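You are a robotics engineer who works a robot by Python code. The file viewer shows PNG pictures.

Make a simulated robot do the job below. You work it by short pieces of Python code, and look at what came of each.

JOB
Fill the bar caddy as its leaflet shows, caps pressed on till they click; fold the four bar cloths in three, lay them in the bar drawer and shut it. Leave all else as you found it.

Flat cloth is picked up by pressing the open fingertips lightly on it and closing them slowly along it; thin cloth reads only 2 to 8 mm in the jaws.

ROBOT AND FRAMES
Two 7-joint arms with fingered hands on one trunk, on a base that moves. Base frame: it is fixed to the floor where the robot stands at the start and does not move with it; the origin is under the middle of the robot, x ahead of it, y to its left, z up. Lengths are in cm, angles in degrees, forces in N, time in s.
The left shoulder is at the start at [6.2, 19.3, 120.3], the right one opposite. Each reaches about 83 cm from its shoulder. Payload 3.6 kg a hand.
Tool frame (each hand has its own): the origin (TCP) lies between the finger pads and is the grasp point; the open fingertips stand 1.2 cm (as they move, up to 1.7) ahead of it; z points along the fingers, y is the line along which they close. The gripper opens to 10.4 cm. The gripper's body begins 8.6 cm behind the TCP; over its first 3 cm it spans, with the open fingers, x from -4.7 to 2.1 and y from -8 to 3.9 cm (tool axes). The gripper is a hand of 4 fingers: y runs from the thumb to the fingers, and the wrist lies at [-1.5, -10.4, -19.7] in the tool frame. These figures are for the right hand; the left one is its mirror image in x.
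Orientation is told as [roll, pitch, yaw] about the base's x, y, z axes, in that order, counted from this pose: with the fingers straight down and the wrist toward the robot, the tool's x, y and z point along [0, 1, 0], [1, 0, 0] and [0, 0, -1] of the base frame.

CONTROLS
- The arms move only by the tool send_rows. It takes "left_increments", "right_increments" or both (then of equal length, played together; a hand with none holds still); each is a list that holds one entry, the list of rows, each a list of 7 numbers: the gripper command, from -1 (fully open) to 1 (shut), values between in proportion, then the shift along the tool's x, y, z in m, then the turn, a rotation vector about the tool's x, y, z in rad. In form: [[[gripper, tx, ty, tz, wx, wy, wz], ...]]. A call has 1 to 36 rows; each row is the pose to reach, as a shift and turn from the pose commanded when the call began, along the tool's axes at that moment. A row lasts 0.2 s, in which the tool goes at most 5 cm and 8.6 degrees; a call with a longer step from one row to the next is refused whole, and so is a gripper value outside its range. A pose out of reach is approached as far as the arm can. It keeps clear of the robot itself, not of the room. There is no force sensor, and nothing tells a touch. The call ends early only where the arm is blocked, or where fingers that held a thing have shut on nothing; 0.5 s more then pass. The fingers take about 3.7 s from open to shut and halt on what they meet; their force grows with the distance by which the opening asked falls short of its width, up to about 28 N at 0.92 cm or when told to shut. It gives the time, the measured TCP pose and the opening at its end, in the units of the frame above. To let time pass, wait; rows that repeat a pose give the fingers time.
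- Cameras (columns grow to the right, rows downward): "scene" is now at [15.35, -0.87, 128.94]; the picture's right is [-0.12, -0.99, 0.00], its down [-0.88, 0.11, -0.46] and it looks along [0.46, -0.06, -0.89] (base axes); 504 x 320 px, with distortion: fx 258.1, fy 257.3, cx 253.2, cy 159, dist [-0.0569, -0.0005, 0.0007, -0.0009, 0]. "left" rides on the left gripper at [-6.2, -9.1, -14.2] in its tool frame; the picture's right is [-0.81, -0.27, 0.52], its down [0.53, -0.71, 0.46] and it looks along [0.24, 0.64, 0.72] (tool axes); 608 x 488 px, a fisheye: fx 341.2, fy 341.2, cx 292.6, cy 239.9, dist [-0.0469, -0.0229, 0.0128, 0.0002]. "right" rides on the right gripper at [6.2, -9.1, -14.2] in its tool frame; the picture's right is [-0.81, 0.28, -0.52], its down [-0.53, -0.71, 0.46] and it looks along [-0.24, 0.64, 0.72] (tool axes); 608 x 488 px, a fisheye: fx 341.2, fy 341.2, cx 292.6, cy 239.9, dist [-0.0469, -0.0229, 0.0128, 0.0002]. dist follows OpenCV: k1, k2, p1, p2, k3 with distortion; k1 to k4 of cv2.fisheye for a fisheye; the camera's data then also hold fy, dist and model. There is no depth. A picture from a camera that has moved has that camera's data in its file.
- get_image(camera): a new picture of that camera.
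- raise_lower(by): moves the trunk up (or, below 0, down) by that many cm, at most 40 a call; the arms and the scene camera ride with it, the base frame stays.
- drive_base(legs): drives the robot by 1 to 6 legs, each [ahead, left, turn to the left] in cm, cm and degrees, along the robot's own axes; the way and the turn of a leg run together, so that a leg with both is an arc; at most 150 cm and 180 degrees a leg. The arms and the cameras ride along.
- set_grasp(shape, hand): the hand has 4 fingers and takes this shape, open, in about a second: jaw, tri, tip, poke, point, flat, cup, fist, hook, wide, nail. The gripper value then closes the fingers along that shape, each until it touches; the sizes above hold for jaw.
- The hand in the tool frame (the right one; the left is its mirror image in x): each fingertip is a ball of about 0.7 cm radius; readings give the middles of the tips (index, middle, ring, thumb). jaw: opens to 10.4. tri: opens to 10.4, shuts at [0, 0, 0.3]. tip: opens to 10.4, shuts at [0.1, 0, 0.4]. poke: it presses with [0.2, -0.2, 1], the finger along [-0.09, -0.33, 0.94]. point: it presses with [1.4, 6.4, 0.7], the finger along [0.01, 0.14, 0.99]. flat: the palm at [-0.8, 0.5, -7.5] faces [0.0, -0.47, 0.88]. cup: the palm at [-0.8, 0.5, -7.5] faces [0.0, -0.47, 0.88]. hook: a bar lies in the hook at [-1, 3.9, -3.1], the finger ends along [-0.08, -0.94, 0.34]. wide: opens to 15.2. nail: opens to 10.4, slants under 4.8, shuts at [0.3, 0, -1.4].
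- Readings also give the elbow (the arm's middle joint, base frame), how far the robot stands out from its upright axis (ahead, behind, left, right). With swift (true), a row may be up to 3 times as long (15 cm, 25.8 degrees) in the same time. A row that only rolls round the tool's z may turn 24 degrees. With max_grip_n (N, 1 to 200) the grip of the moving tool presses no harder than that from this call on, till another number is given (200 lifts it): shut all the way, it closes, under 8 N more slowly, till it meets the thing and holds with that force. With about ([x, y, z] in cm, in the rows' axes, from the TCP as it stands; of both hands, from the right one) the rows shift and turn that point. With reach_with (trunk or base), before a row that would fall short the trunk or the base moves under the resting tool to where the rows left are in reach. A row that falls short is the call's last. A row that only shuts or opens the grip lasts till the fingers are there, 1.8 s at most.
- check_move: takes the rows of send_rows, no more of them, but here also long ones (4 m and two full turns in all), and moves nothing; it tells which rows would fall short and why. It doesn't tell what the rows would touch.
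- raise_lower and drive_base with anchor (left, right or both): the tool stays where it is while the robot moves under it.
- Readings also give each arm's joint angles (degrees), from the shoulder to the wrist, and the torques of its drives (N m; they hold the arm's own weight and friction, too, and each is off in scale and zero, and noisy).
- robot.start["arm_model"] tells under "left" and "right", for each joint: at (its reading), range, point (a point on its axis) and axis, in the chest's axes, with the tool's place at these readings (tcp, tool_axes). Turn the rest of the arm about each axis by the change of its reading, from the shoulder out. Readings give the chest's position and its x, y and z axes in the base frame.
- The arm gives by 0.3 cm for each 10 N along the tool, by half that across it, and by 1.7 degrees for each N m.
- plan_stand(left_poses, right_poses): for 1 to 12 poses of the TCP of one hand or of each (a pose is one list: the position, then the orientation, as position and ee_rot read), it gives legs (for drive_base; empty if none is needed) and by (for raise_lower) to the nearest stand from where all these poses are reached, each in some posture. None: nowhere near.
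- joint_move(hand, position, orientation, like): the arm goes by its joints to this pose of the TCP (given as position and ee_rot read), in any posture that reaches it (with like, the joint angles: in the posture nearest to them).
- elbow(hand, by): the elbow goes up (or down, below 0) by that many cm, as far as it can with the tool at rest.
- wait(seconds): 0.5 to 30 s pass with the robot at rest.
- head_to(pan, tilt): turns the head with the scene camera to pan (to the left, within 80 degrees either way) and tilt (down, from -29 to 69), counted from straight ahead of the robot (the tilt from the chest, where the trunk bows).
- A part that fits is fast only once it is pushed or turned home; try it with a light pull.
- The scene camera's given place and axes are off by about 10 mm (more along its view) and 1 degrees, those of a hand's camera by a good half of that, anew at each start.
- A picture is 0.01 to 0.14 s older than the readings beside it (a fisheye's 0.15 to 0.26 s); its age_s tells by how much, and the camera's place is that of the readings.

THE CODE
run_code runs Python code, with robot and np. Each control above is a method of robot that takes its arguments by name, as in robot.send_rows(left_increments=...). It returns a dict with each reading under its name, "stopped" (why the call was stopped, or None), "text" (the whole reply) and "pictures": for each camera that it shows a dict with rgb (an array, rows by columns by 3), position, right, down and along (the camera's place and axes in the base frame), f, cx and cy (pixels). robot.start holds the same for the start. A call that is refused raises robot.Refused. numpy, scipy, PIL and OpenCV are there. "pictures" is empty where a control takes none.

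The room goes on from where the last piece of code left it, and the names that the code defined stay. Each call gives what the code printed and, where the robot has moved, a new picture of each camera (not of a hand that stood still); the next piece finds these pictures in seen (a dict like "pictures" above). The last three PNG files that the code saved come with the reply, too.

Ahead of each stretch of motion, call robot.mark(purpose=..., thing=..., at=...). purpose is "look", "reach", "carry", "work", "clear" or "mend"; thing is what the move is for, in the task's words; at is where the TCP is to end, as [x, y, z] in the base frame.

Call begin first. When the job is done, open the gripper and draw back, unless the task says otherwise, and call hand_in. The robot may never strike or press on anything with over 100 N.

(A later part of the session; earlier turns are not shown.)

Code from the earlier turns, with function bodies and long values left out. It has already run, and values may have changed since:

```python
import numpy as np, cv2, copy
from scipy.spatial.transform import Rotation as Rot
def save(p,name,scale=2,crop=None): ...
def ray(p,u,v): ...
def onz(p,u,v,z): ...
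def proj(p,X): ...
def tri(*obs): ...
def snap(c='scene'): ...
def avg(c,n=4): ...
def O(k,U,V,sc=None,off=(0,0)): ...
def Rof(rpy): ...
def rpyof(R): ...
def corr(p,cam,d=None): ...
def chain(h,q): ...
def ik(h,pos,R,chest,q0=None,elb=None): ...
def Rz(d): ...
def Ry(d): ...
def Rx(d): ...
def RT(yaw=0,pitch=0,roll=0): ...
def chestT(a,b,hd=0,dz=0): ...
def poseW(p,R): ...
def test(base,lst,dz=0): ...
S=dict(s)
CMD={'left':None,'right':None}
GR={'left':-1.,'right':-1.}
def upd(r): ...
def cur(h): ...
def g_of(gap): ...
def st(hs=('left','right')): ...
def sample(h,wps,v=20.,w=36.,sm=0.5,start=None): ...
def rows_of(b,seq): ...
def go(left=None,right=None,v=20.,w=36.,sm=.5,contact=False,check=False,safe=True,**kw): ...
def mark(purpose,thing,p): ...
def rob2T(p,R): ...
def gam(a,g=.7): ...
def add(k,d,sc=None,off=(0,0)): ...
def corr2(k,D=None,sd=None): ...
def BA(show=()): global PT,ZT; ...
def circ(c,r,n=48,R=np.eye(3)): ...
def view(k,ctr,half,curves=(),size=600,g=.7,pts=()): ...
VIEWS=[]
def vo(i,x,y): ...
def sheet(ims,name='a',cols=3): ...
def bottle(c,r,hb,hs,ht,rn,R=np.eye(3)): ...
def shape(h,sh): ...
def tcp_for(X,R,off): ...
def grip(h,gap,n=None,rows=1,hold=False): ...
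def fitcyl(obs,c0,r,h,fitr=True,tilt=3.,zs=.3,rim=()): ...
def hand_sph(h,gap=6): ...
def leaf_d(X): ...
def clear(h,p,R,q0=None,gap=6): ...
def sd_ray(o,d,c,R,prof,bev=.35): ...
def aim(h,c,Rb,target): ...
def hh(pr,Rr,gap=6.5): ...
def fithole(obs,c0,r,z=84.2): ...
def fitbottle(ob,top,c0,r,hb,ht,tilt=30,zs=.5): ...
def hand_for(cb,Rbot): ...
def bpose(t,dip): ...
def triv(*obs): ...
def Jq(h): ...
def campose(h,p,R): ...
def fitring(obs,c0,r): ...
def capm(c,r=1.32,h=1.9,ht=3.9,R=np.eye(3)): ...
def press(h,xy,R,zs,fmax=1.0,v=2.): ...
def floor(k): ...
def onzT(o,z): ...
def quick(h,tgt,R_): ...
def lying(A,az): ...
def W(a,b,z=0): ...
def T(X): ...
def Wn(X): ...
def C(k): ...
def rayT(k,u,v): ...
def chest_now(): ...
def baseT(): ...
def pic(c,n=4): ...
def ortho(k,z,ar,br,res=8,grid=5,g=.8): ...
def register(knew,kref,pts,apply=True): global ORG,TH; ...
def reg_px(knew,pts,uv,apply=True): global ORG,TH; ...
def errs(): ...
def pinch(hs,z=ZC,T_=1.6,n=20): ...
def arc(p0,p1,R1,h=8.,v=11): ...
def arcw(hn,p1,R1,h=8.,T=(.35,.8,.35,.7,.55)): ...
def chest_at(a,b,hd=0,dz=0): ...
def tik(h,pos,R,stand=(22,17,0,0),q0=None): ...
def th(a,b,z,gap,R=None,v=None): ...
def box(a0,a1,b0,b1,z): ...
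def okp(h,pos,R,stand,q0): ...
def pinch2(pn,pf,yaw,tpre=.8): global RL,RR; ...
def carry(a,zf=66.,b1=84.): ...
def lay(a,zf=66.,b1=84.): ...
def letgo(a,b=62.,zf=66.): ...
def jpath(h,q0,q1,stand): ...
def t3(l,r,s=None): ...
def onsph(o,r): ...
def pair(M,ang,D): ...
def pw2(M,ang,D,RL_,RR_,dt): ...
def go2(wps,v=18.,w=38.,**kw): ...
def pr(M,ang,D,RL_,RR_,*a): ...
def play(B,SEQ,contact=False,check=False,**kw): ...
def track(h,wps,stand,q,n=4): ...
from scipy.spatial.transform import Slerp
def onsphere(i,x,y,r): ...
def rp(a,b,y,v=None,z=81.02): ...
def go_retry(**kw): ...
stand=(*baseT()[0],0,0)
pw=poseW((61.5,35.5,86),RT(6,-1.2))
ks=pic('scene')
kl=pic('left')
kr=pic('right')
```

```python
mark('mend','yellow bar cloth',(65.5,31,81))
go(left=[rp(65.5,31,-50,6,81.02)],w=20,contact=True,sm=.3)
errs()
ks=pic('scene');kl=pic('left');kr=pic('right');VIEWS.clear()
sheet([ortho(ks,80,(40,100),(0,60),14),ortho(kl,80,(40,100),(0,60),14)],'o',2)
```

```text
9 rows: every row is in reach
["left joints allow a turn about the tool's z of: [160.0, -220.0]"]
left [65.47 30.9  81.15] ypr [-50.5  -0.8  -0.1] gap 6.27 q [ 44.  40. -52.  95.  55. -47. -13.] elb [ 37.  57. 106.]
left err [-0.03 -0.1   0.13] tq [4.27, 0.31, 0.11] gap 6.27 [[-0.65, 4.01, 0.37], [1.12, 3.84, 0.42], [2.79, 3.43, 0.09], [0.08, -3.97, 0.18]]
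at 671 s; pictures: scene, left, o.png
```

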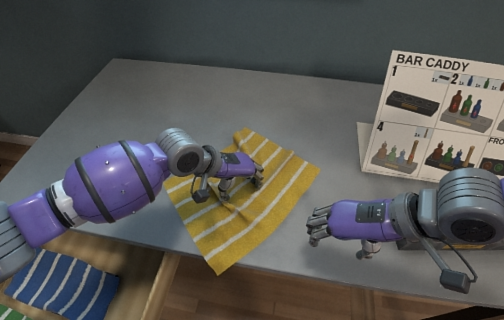

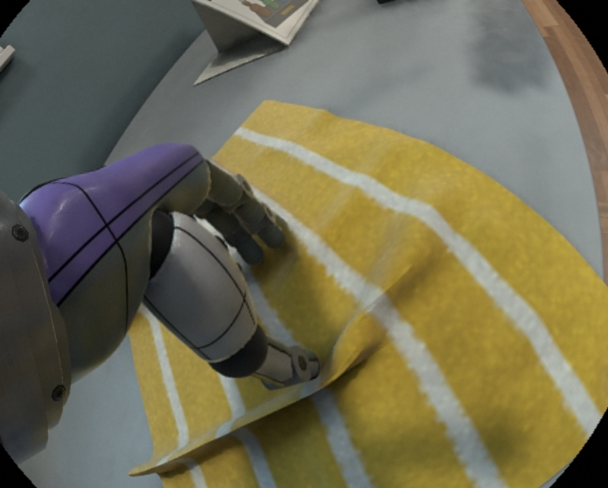

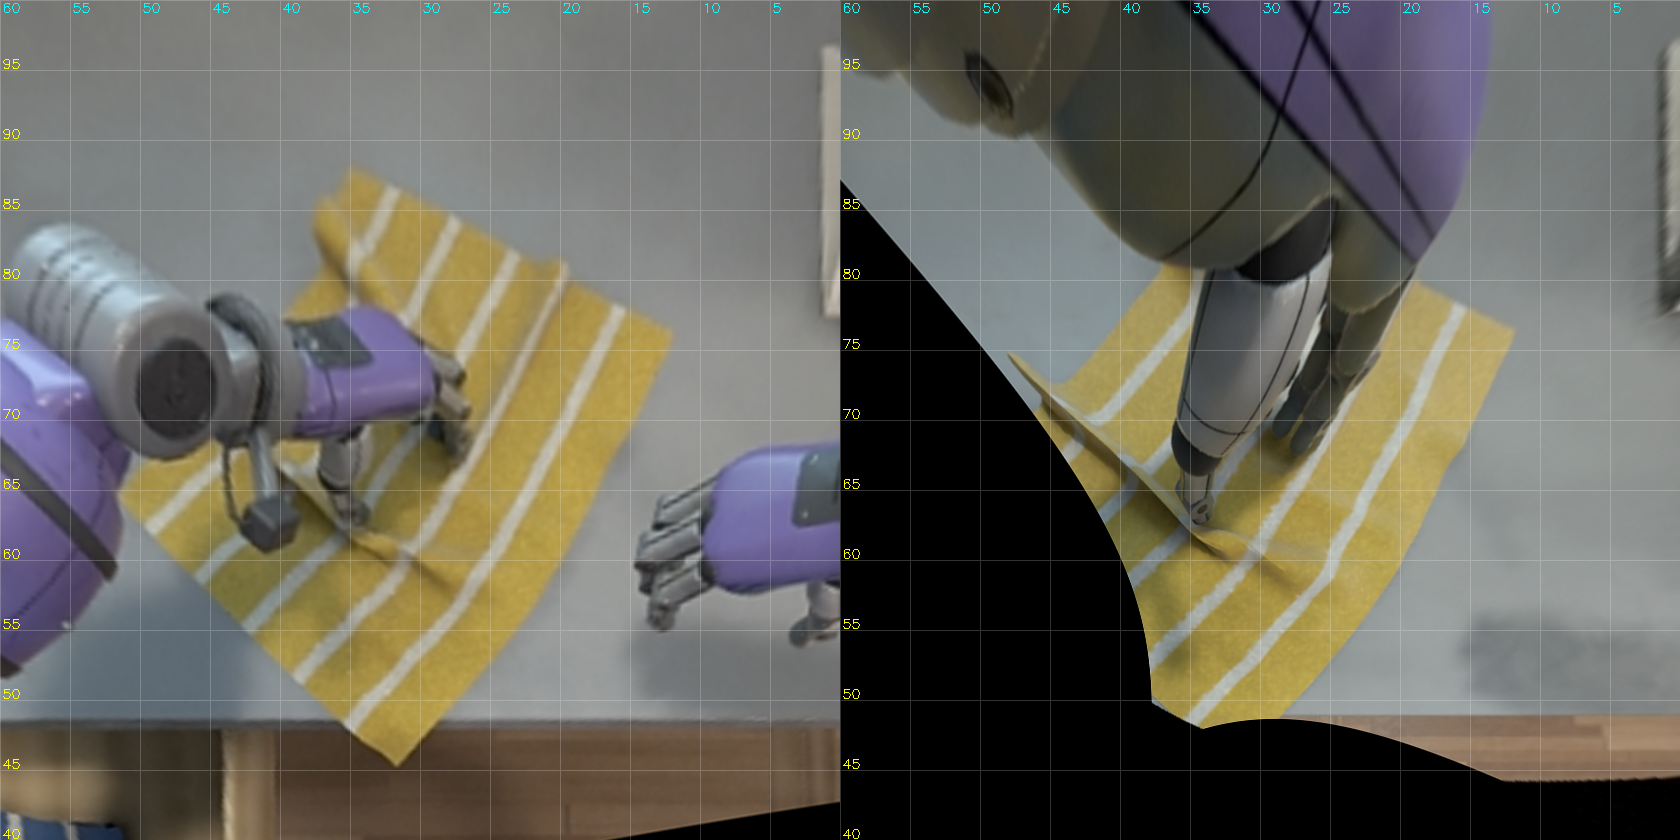

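```python
GR['left']=g_of(6.3)
L_=[((65.3,31,84.5),RT(-46,-1),7.2,9),((60,39,86.5),RT(0,-1),8.6,12),((57.8,39.5,85),RT(38,-1.2),None,12)]
R_=[(None,None,None,None,1.0),((66,14,91),RT(68,0),7.6,14),((77,23.5,87),RT(50,-1.2),8.6,14)]
track('left',[cur('left')]+[w[:2] for w in L_]+[((57.8,39.5,81),RT(38,-1.2)),((64.5,40.5,81),RT(-5,-1.2))],stand,np.array(S['left_joint angles'],float))
track('right',[cur('right')]+[w[:2] for w in R_[1:]]+[((78.5,25.2,81),RT(50,-1.2)),((74,16,81),RT(25,-1.2)),((64.5,10,81),RT(-5,-1.2))],stand,np.array(S['right_joint angles'],float))
print(go(left=L_,right=R_+[rp(78.5,25.2,50,8),rp(74,16,25,8),rp(64.5,10,-5,8)],check=True))
```

```text
[65. 31. 84.] e 0.0 marg 42(j4) q [ 43.  43. -49. 102.  50. -51.  -4.] elb [ 36.  58. 106.] wr [ 59.  40. 104.]
[60. 39. 86.] e 0.0 marg 20(j4) q [ 19.  45. -30. 124.  13. -71.  47.] elb [ 27.  59. 104.] wr [ 49.  41. 106.]
[58. 40. 85.] e 0.0 marg 19(j6) q [ 16.  28. -30. 123. -13. -96.  71.] elb [26. 52. 99.] wr [ 48.  34. 104.]
[58. 40. 81.] e 0.0 marg 26(j6) q [ 14.  27. -31. 117. -15. -89.  74.] elb [25. 51. 99.] wr [ 48.  34. 100.]
[64. 40. 81.] e 0.0 marg 37(j4) q [ 26.  45. -36. 107.  17. -55.  41.] elb [ 30.  59. 104.] wr [ 54.  43. 100.]
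[66. 14. 91.] e 0.0 marg 32(j3) q [ 102.   39. -115.   99.   88.  -26.  -10.] elb [ 49. -18. 124.] wr [ 63.   4. 111.]
[77. 24. 87.] e 0.0 marg 35(j3) q [  94.   13. -112.   64.   84.  -25.    8.] elb [ 54.  -5. 120.] wr [ 71.  14. 107.]
[78. 25. 81.] e 0.0 marg 26(j2) q [  83.    3. -104.   41.   96.  -25.  -16.] elb [ 52.   1. 114.] wr [ 73.  16. 101.]
[74. 16. 81.] e 0.0 marg 48(j2) q [ 78.  25. -97.  78.  33. -39.  55.] elb [ 49. -11. 113.] wr [ 65.  10. 101.]
[64. 10. 81.] e 0.0 marg 39(j4) q [ 65.  36. -90. 105.  11. -72.  90.] elb [ 44. -16. 109.] wr [ 54.   9. 101.]
36 rows: every row is in reach
True
at 671 s; pictures: scene
```

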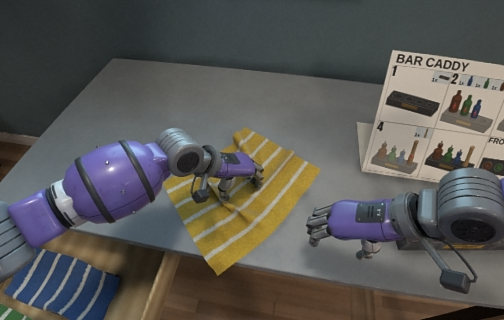

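```python
mark('reach','yellow bar cloth',(57.8,39.5,85))
go_retry(left=L_,right=R_,sm=.4)
ks=pic('scene');kl=pic('left');kr=pic('right');VIEWS.clear()
sheet([ortho(k_,80,(40,95),(5,58),12) for k_ in (ks,kl,kr)],'o',3)
```

```text
18 rows: every row is in reach
["left joints allow a turn about the tool's z of: [280.0, -60.0]", "right joints allow a turn about the tool's z of: [0.0, 0.0]"]
left [57.82 39.5  84.98] ypr [37.7 -1.1  0.1] gap 8.59 q [ 17.  29. -32. 123. -12. -97.  72.] elb [26. 52. 99.]
right [77.03 23.47 86.93] ypr [50.2 -1.1 -0.1] gap 8.71 q [  94.   14. -112.   65.   84.  -25.    8.] elb [ 54.  -5. 120.]
at 675 s; pictures: scene, right, left, o.png
```

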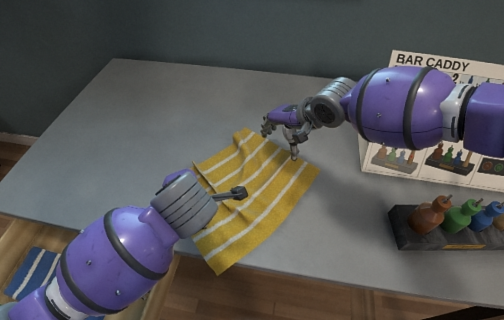

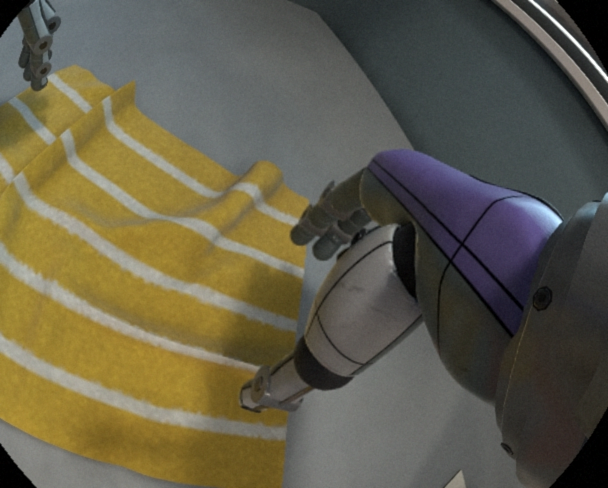

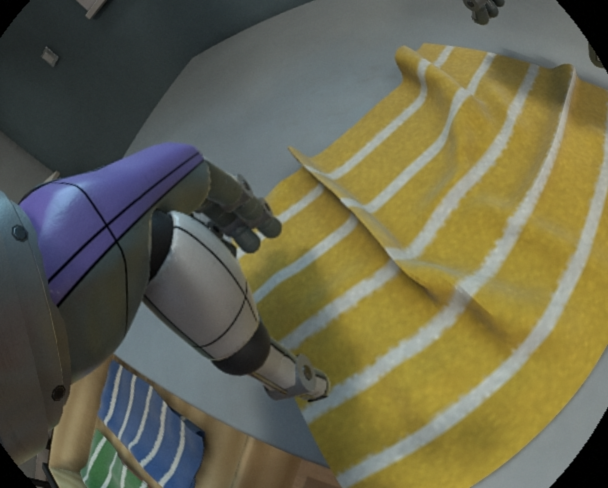

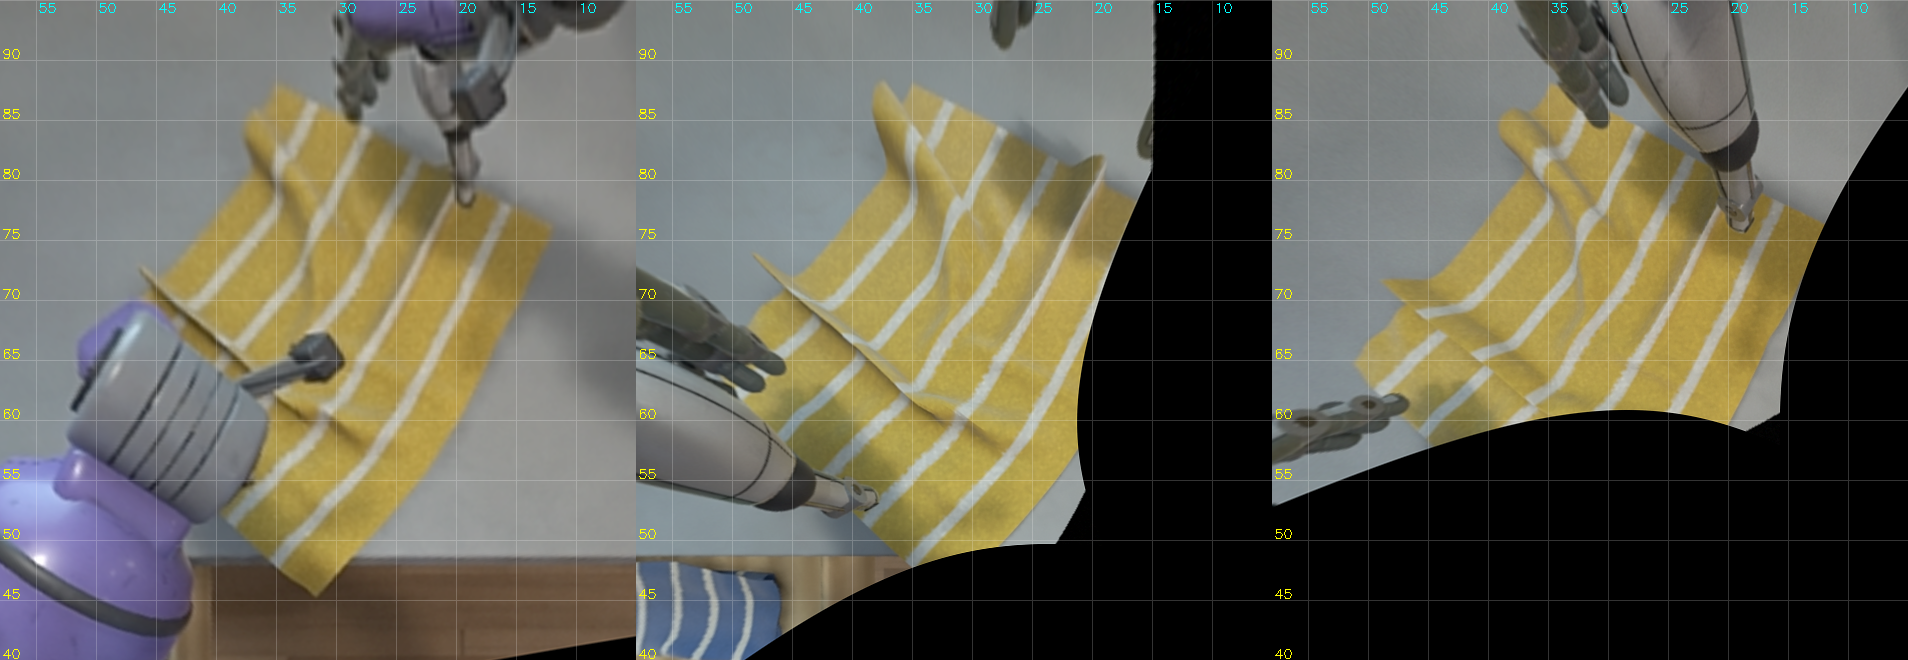

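```python
mark('work','yellow bar cloth',(64.5,39.3,81))
def pp(l,yl,r,yr,dt,gl=None,gr=None,zl=81.02,zr=81.1): return (((*l,zl),RT(yl,-1.2),gl),((*r,zr),RT(yr,-1.2),gr),dt)
WPs=[pp((57.8,39.1),44,(77.75,23.75),55,.8,8.6,7.4,82.3,82.4),pp((57.8,39.1),44,(77.75,23.75),55,.5),pp((57.8,39.1),44,(77.75,23.75),55,.15),
     pp((57.3,39.8),44,(77.5,16.9),37.6,1.4,None,8.8),pp((60.8,40.1),22,(71,11.3),15.6,1.5),pp((64.5,39.3),-1,(62.6,8.8),-7.4,1.5)]
go2(WPs,contact=True,sm=.25)
errs()
ks=pic('scene');kl=pic('left');kr=pic('right');VIEWS.clear()
sheet([ortho(k_,80,(42,90),(0,53),12) for k_ in (ks,kl,kr)],'o',3)
```

```text
31 rows: every row is in reach
["left joints allow a turn about the tool's z of: [210.0, -200.0]", "right joints allow a turn about the tool's z of: [100.0, -80.0]"]
left [64.47 39.28 81.16] ypr [-0.8 -1.   0.1] gap 7.75 q [ 27.  42. -39. 108.  12. -60.  47.] elb [ 31.  58. 104.]
right [62.51  8.88 81.2 ] ypr [-7.8 -1.3  0.3] gap 8.61 q [ 69.  39. -98. 110.  11. -74.  99.] elb [ 44. -17. 111.]
left err [-0.03 -0.02  0.14] tq [4.83, -0.41, 0.16] gap 7.75 [[-0.63, 4.47, 0.46], [1.08, 4.36, 0.41], [2.73, 4.01, -0.03], [-0.09, -4.93, 0.27]]
right err [-0.09  0.08  0.1 ] tq [2.74, -0.26, -0.28] gap 8.61 [[0.49, 5.12, 0.35], [-1.12, 5.12, 0.38], [-2.72, 5.15, 0.03], [0.11, -5.14, 0.22]]
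at 682 s; pictures: scene, right, left, o.png
```

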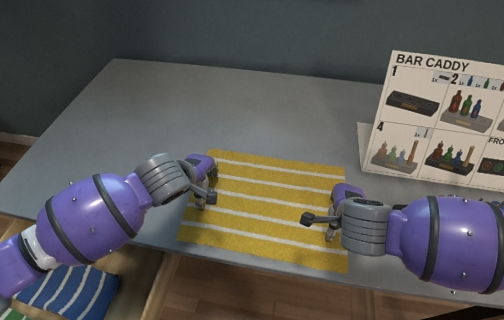

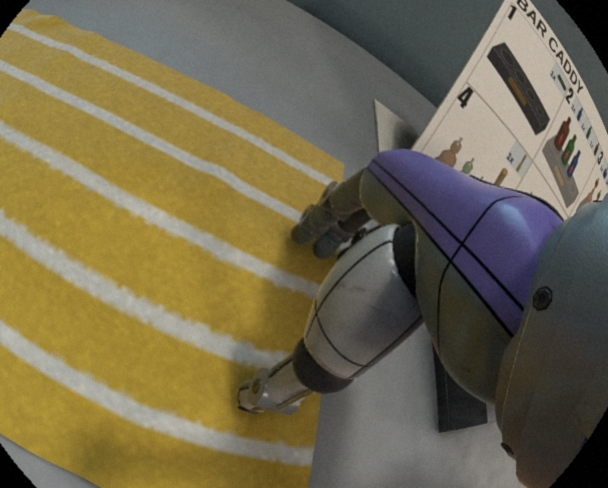

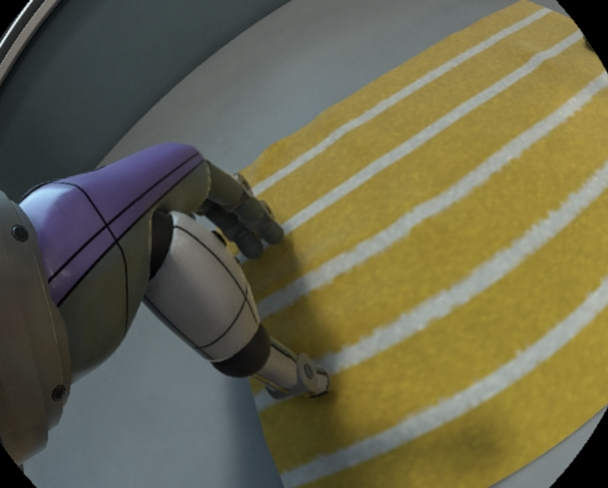

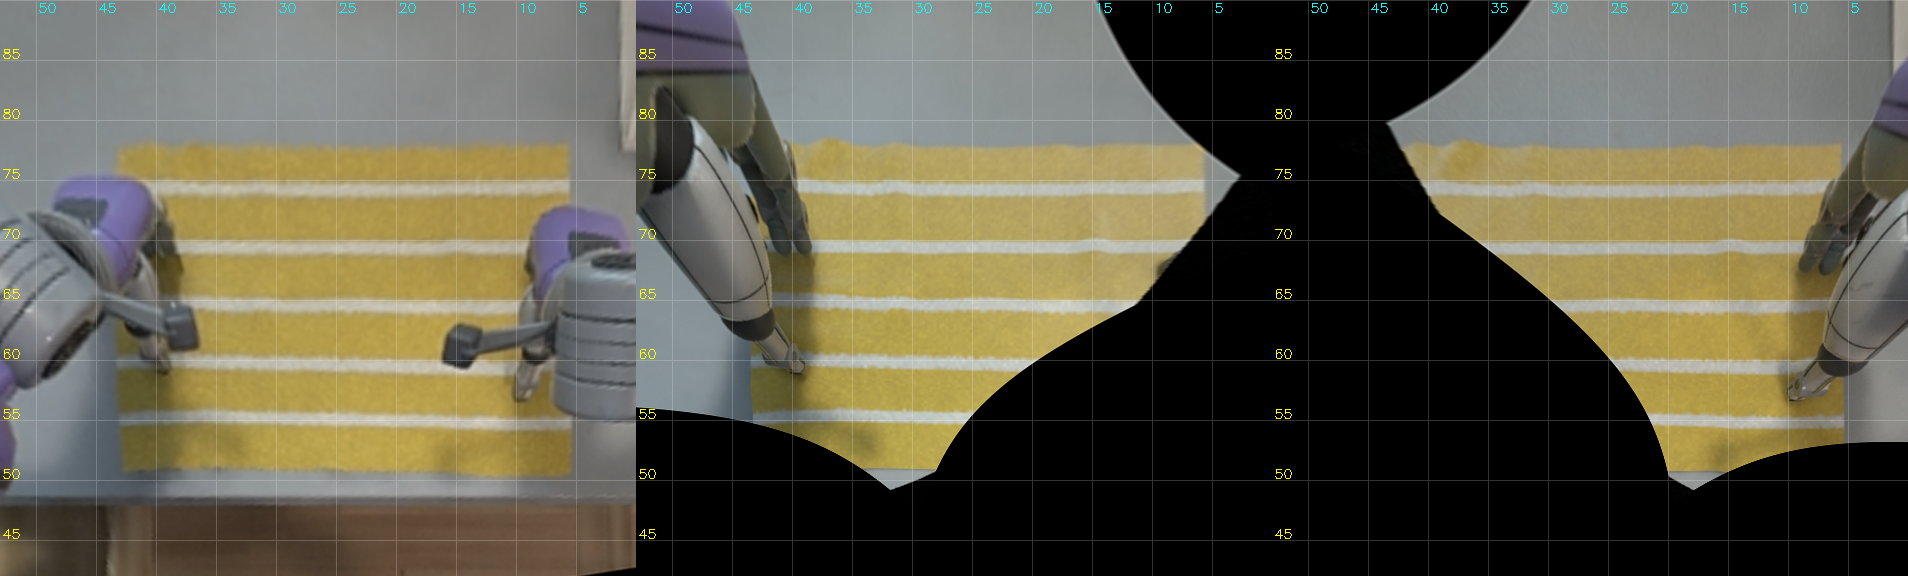

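```python
mark('reach','yellow bar cloth',(75.3,18.2,81))
GR['left']=g_of(7.8)
L_=[((64.7,39.2,84),RT(-4,-1),8.4,9),((72,30,85.5),RT(-50,-1),7.3,14),((75.3,18.4,83.5),RT(-90,-1.2),6.7,14)]
R_=[((62.3,9,84),RT(-4,-1),9.2,9),((56,13,85.5),RT(45,-1),7.6,14),((53.3,18.2,83.5),RT(90,-1.2),6.7,14)]
go_retry(left=L_,right=R_,sm=.4,w=38)
ks=pic('scene');kl=pic('left');kr=pic('right');VIEWS.clear()
sheet([ortho(k_,80,(42,90),(0,53),12) for k_ in (ks,kl,kr)],'o',3)
```

```text
16 rows: every row is in reach
["left joints allow a turn about the tool's z of: [0.0, -160.0]", "right joints allow a turn about the tool's z of: [160.0, 0.0]"]
left [75.3  18.39 83.49] ypr [-90.   -1.1   0. ] gap 6.62 q [ 73.   4. -56.  34.  85. -65. -79.] elb [ 51.  38. 111.]
right [53.18 18.36 83.5 ] ypr [89.5 -1.3 -0.1] gap 6.89 q [ 106.   25. -141.  108.   40.   -5.   31.] elb [ 53. -11. 125.]
at 686 s; pictures: scene, right, left, o.png
```

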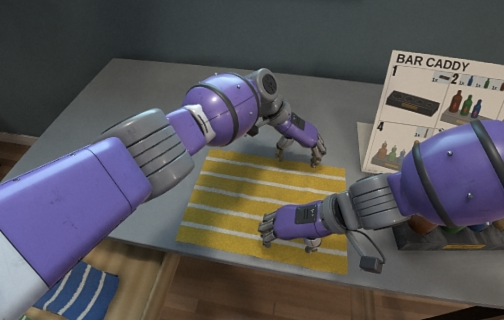

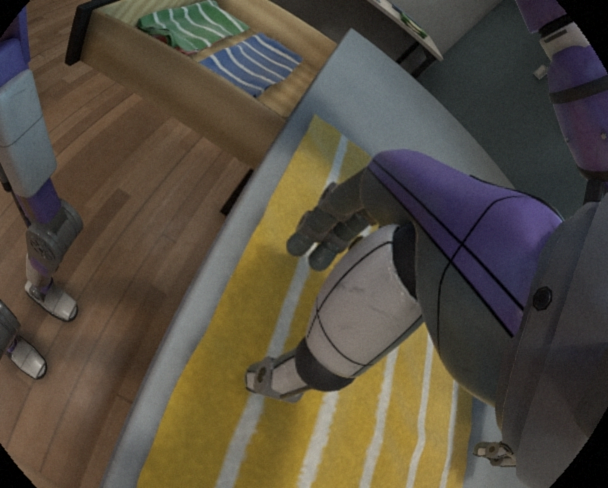

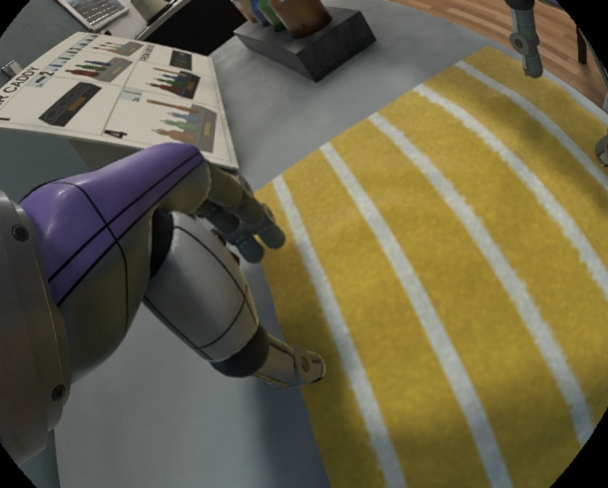

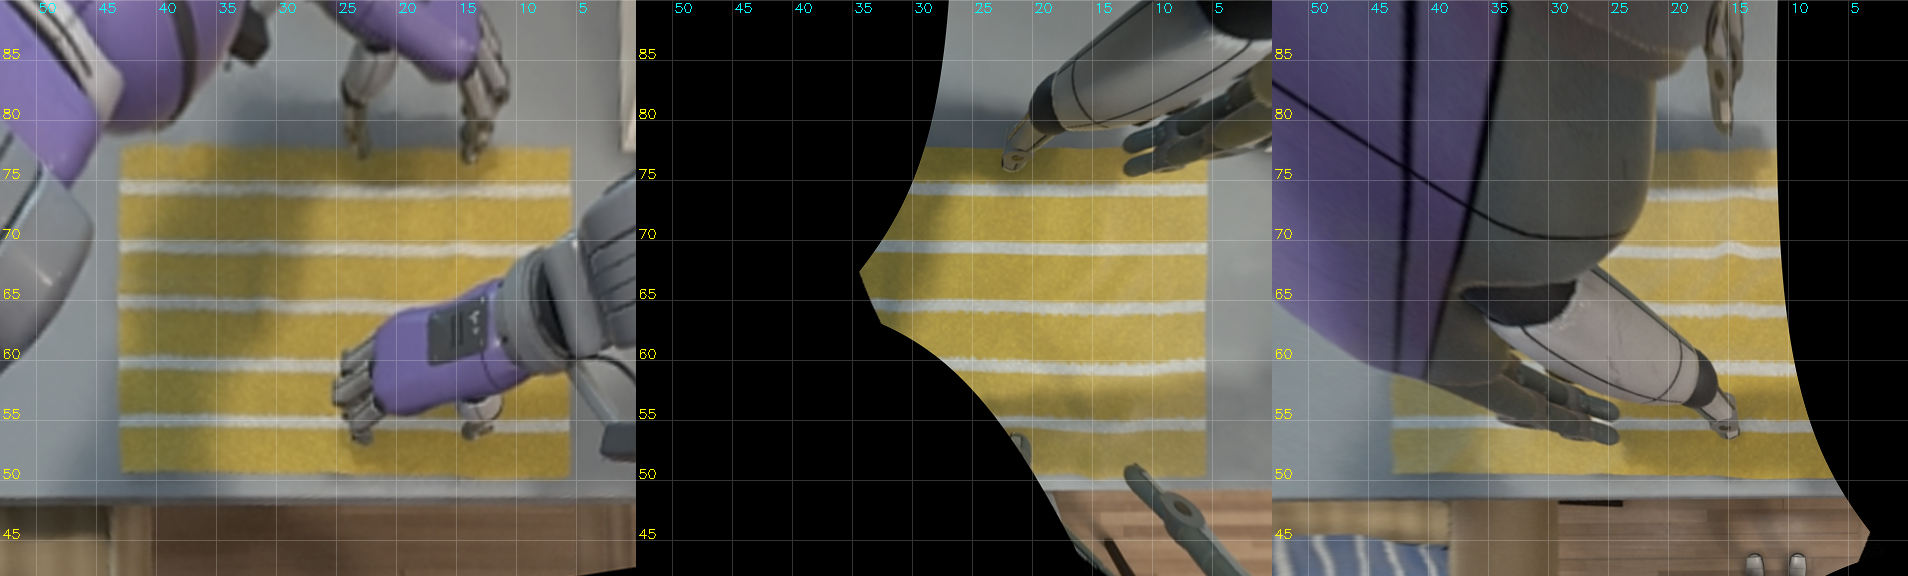

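```python
RL=RT(-90,-1.2);RR=RT(90,-1.2)
def arcw2(p0,Ra,p1,R1,h):
    sl=Slerp([0,1],Rot.from_matrix([Ra,R1]))
    return [(p,sl(u).as_matrix(),None,40,t) for p,u,t in zip(arc(p0,p1,R1,h),(.05,.38,.55,.85,1),(.35,.8,.35,.7,.55))]
print(go(left=[((75.2,18.2,81),RL)]+arcw2((75.2,18.2,81),RL,(75.2,40.6,82.4),RT(-92,3),7.3)+[((73.5,40.6,82.4),None)],right=[((53.1,18.2,81),RR)]+arcw2((53.1,18.2,81),RR,(53.1,40.6,82.4),RT(90,5),7.3)+[((51.5,40.6,82.4),None)],check=True))
track('right',[cur('right'),((53.1,18.2,81),RR),((53.1,30,89),RT(90,2)),((53.1,40.6,82.4),RT(90,5))],stand,np.array(S['right_joint angles'],float))
```

```text
18 rows: every row is in reach
True
[53. 18. 81.] e 0.0 marg 6(j3) q [ 103.   23. -141.  104.   39.   -3.   30.] elb [ 53. -11. 123.] wr [ 55.   7. 101.]
[53. 30. 89.] e 0.0 marg 10(j3) q [ 116.    2. -137.  105.   56.   -9.   40.] elb [ 55.   1. 130.] wr [ 55.  20. 109.]
[53. 41. 82.] e 1.6 marg 1(j3) q [ 107.  -21. -146.   79.   72.   -0.   35.] elb [ 52.  12. 125.] wr [ 55.  30. 102.]
at 686 s; pictures: scene
```

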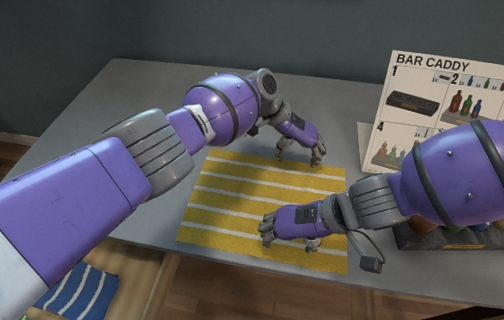

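```python
pinch2((53.1,18.25),(75.2,18.25),0,.25)
ks=pic('scene');kl=pic('left');kr=pic('right');VIEWS.clear()
sheet([view(ks,(64,22,80),80,size=660),view(kl,(304,280),200,size=660),view(kr,(304,280),200,size=660)],'v',3)
```

```text
20 rows: every row is in reach
["left joints allow a turn about the tool's z of: [0.0, -150.0]", "right joints allow a turn about the tool's z of: [150.0, 0.0]"]
left [75.19 18.23 81.1 ] ypr [-90.   -1.2   0.1] gap 0.82 q [ 74.  -1. -54.  20.  87. -64. -88.] elb [ 51.  36. 112.]
right [53.1  18.24 81.21] ypr [90.  -1.4 -0.1] gap 0.46 q [ 103.   24. -141.  104.   39.   -3.   30.] elb [ 53. -11. 123.]
left err [-0.01 -0.02  0.13] tq [3.96, 0.32, -0.22] gap 0.82 [[-0.56, 0.99, 0.29], [0.98, 0.92, 0.18], [2.62, 0.73, 0.01], [-0.05, -0.3, 0.02]]
right err [ 0.   -0.01  0.16] tq [1.46, 0.04, 0.33] gap 0.46 [[0.62, 0.74, 0.31], [-1.07, 0.85, 0.35], [-2.83, 0.47, 0.0], [0.13, -0.53, 0.09]]
at 696 s; pictures: scene, right, left, v.png
```

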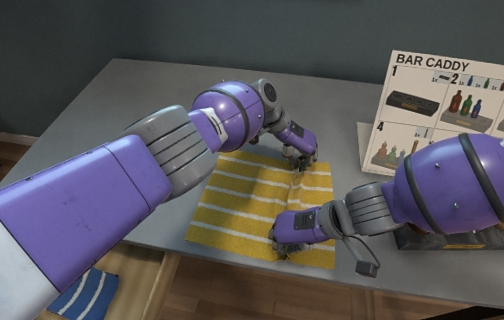

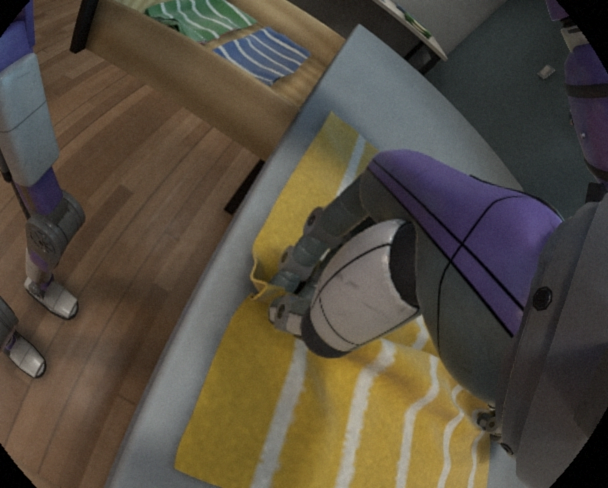

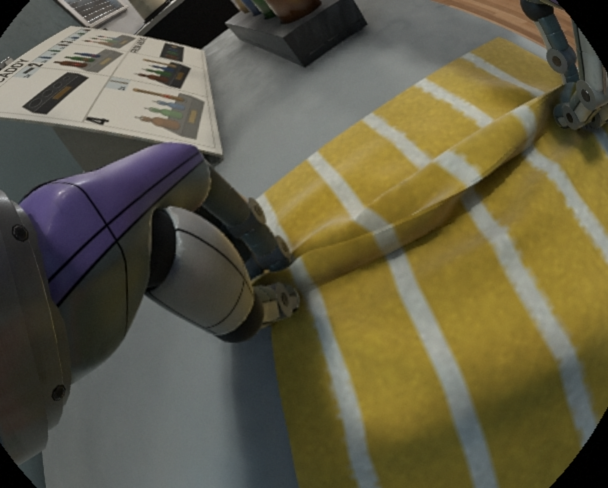

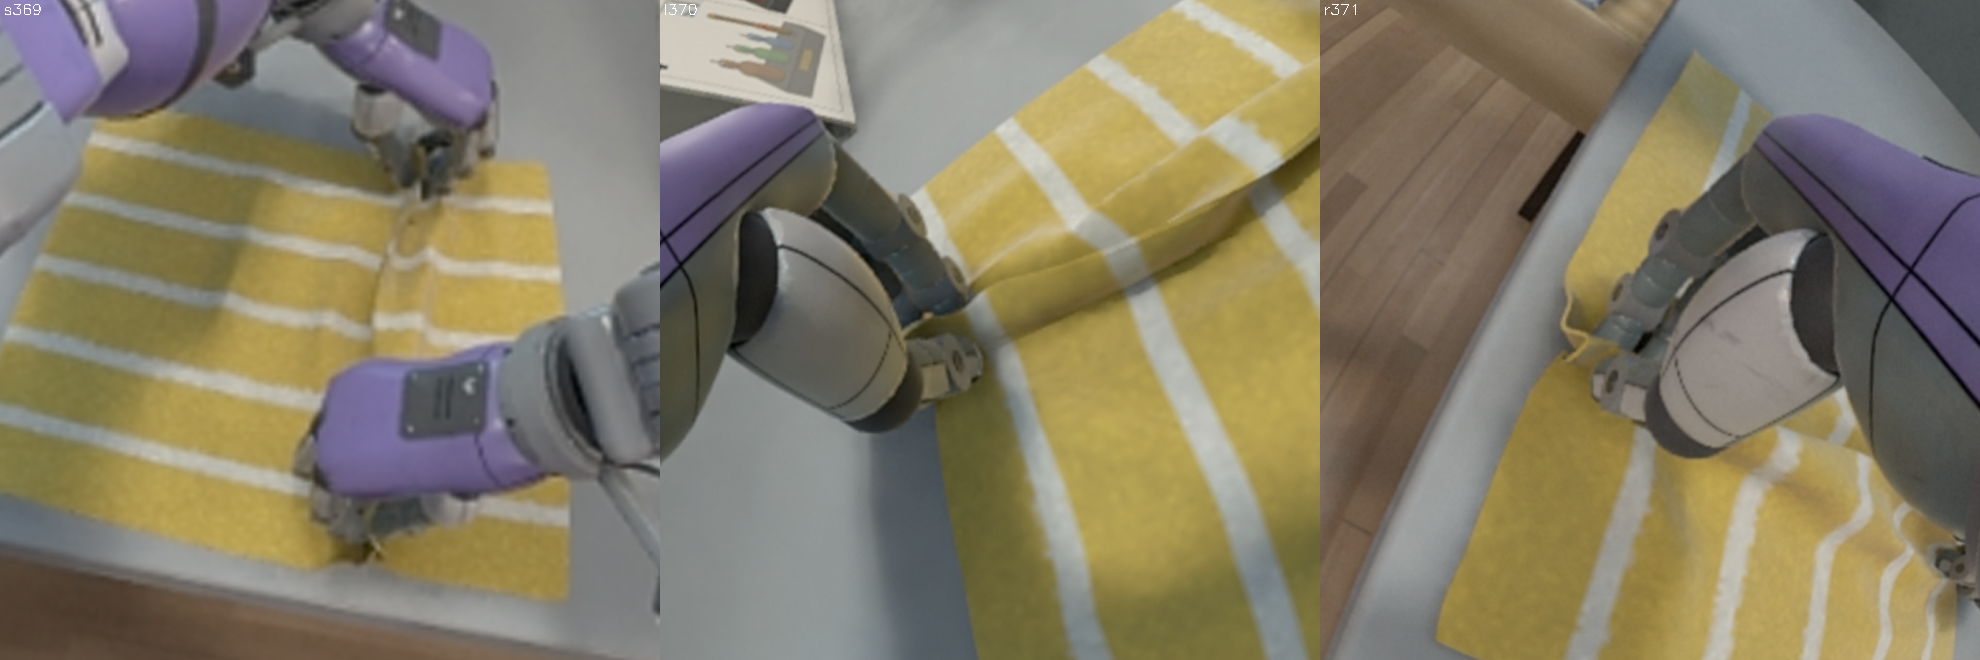

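```python
sheet([ortho(k_,80,(45,83),(3,47),15,grid=2) for k_ in (ks,kl,kr)],'o',3)
```

```text
at 696 s; pictures: o.png
```

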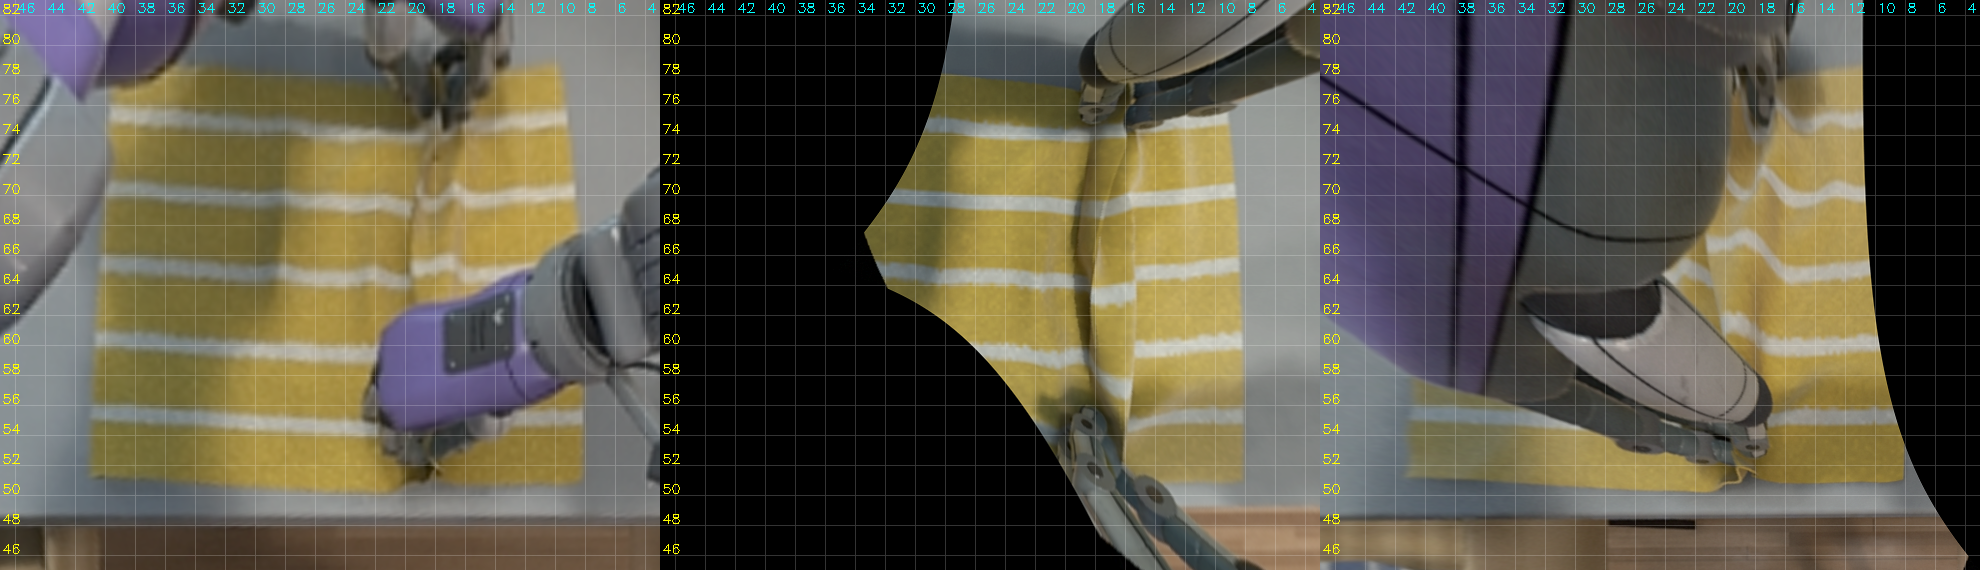

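```python
mark('work','yellow bar cloth',(75.8,36.3,82.4))
go(left=arcw('left',(75.8,36.3,82.4),RT(-93,3),7.3),right=arcw('right',(53.6,38.2,82.4),RT(87,5),7.3),sm=.4)
errs()
ks=pic('scene');kl=pic('left');kr=pic('right');VIEWS.clear()
sheet([ortho(k_,80.5,(45,83),(13,52),16,grid=2) for k_ in (ks,kl,kr)],'o',3)
```

```text
16 rows: every row is in reach
["left joints allow a turn about the tool's z of: [0.0, -100.0]", "right joints allow a turn about the tool's z of: [110.0, 0.0]"]
left [75.77 36.31 82.44] ypr [-92.8   3.2   0.1] gap 0.6 q [ 75.  17. -54.  26.  90. -75. -98.] elb [ 50.  45. 113.]
right [53.54 38.1  82.4 ] ypr [87.1  4.7  0.1] gap 0.13 q [  89.   -2. -117.   82.   69.  -30.   10.] elb [ 53.   4. 117.]
at 700 s; pictures: scene, right, left, o.png
```

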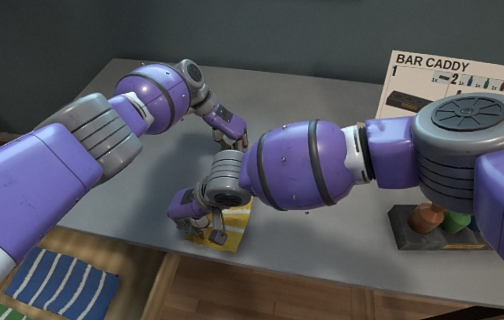

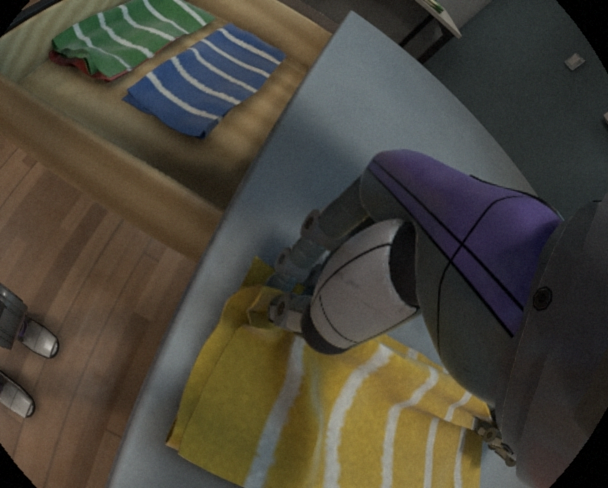

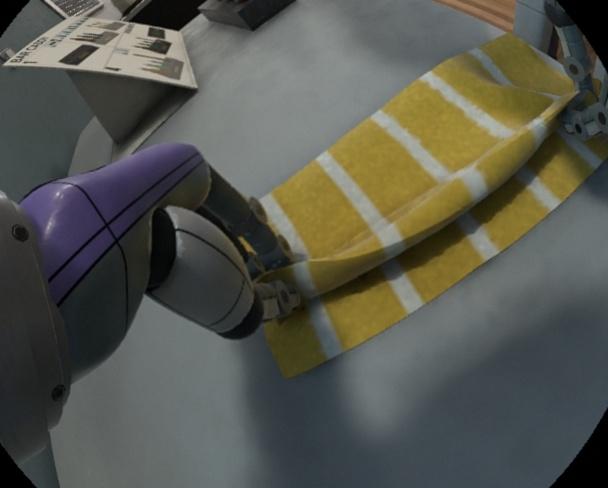

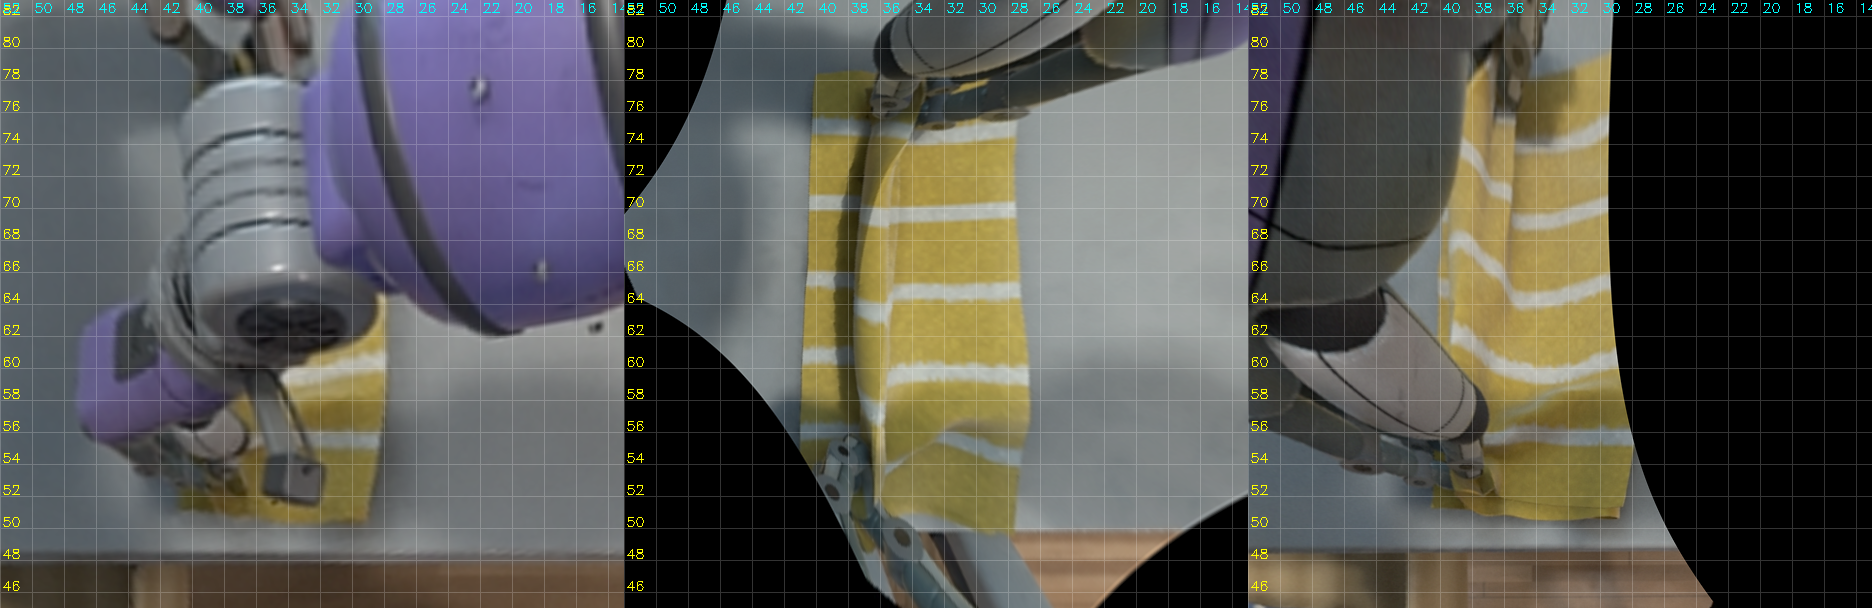

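```python
mark('carry','yellow bar cloth',(69.4,36.6,82.4))
go2([(((74.3,36.5,82.4),None),((52.1,38.2,82.4),None),.5)],sm=.2)
upd(robot.drive_base(legs=[[-4.9,0,0]]));CMD['left']=None;CMD['right']=None
st();print(baseT())
ks=pic('scene');kl=pic('left');kr=pic('right');VIEWS.clear()
sheet([ortho(k_,80.5,(40,78),(13,52),16,grid=2) for k_ in (ks,kl,kr)],'o',3)
```

```text
4 rows: every row is in reach
["left joints allow a turn about the tool's z of: [10.0, -100.0]", "right joints allow a turn about the tool's z of: [110.0, -10.0]"]
left [74.31 36.48 82.38] ypr [-92.8   3.2   0.1] gap 0.6 q [ 70.  23. -55.  39.  90. -74. -92.] elb [ 49.  48. 111.]
right [52.13 38.25 82.41] ypr [87.1  4.7  0. ] gap 0.13 q [  86.   -1. -114.   85.   64.  -34.   12.] elb [ 53.   3. 116.]
left [69.48 36.48 82.37] ypr [-92.8   3.2   0.1] gap 0.6 q [ 70.  23. -55.  39.  90. -74. -92.] elb [ 44.  48. 111.]
right [47.26 38.19 82.37] ypr [87.1  5.2  0.2] gap 0.13 q [  86.   -1. -114.   85.   64.  -35.   12.] elb [ 48.   3. 116.]
(array([14.82, 19.09]), np.float64(0.01979469755874419))
at 704 s; pictures: scene, right, left, o.png
```

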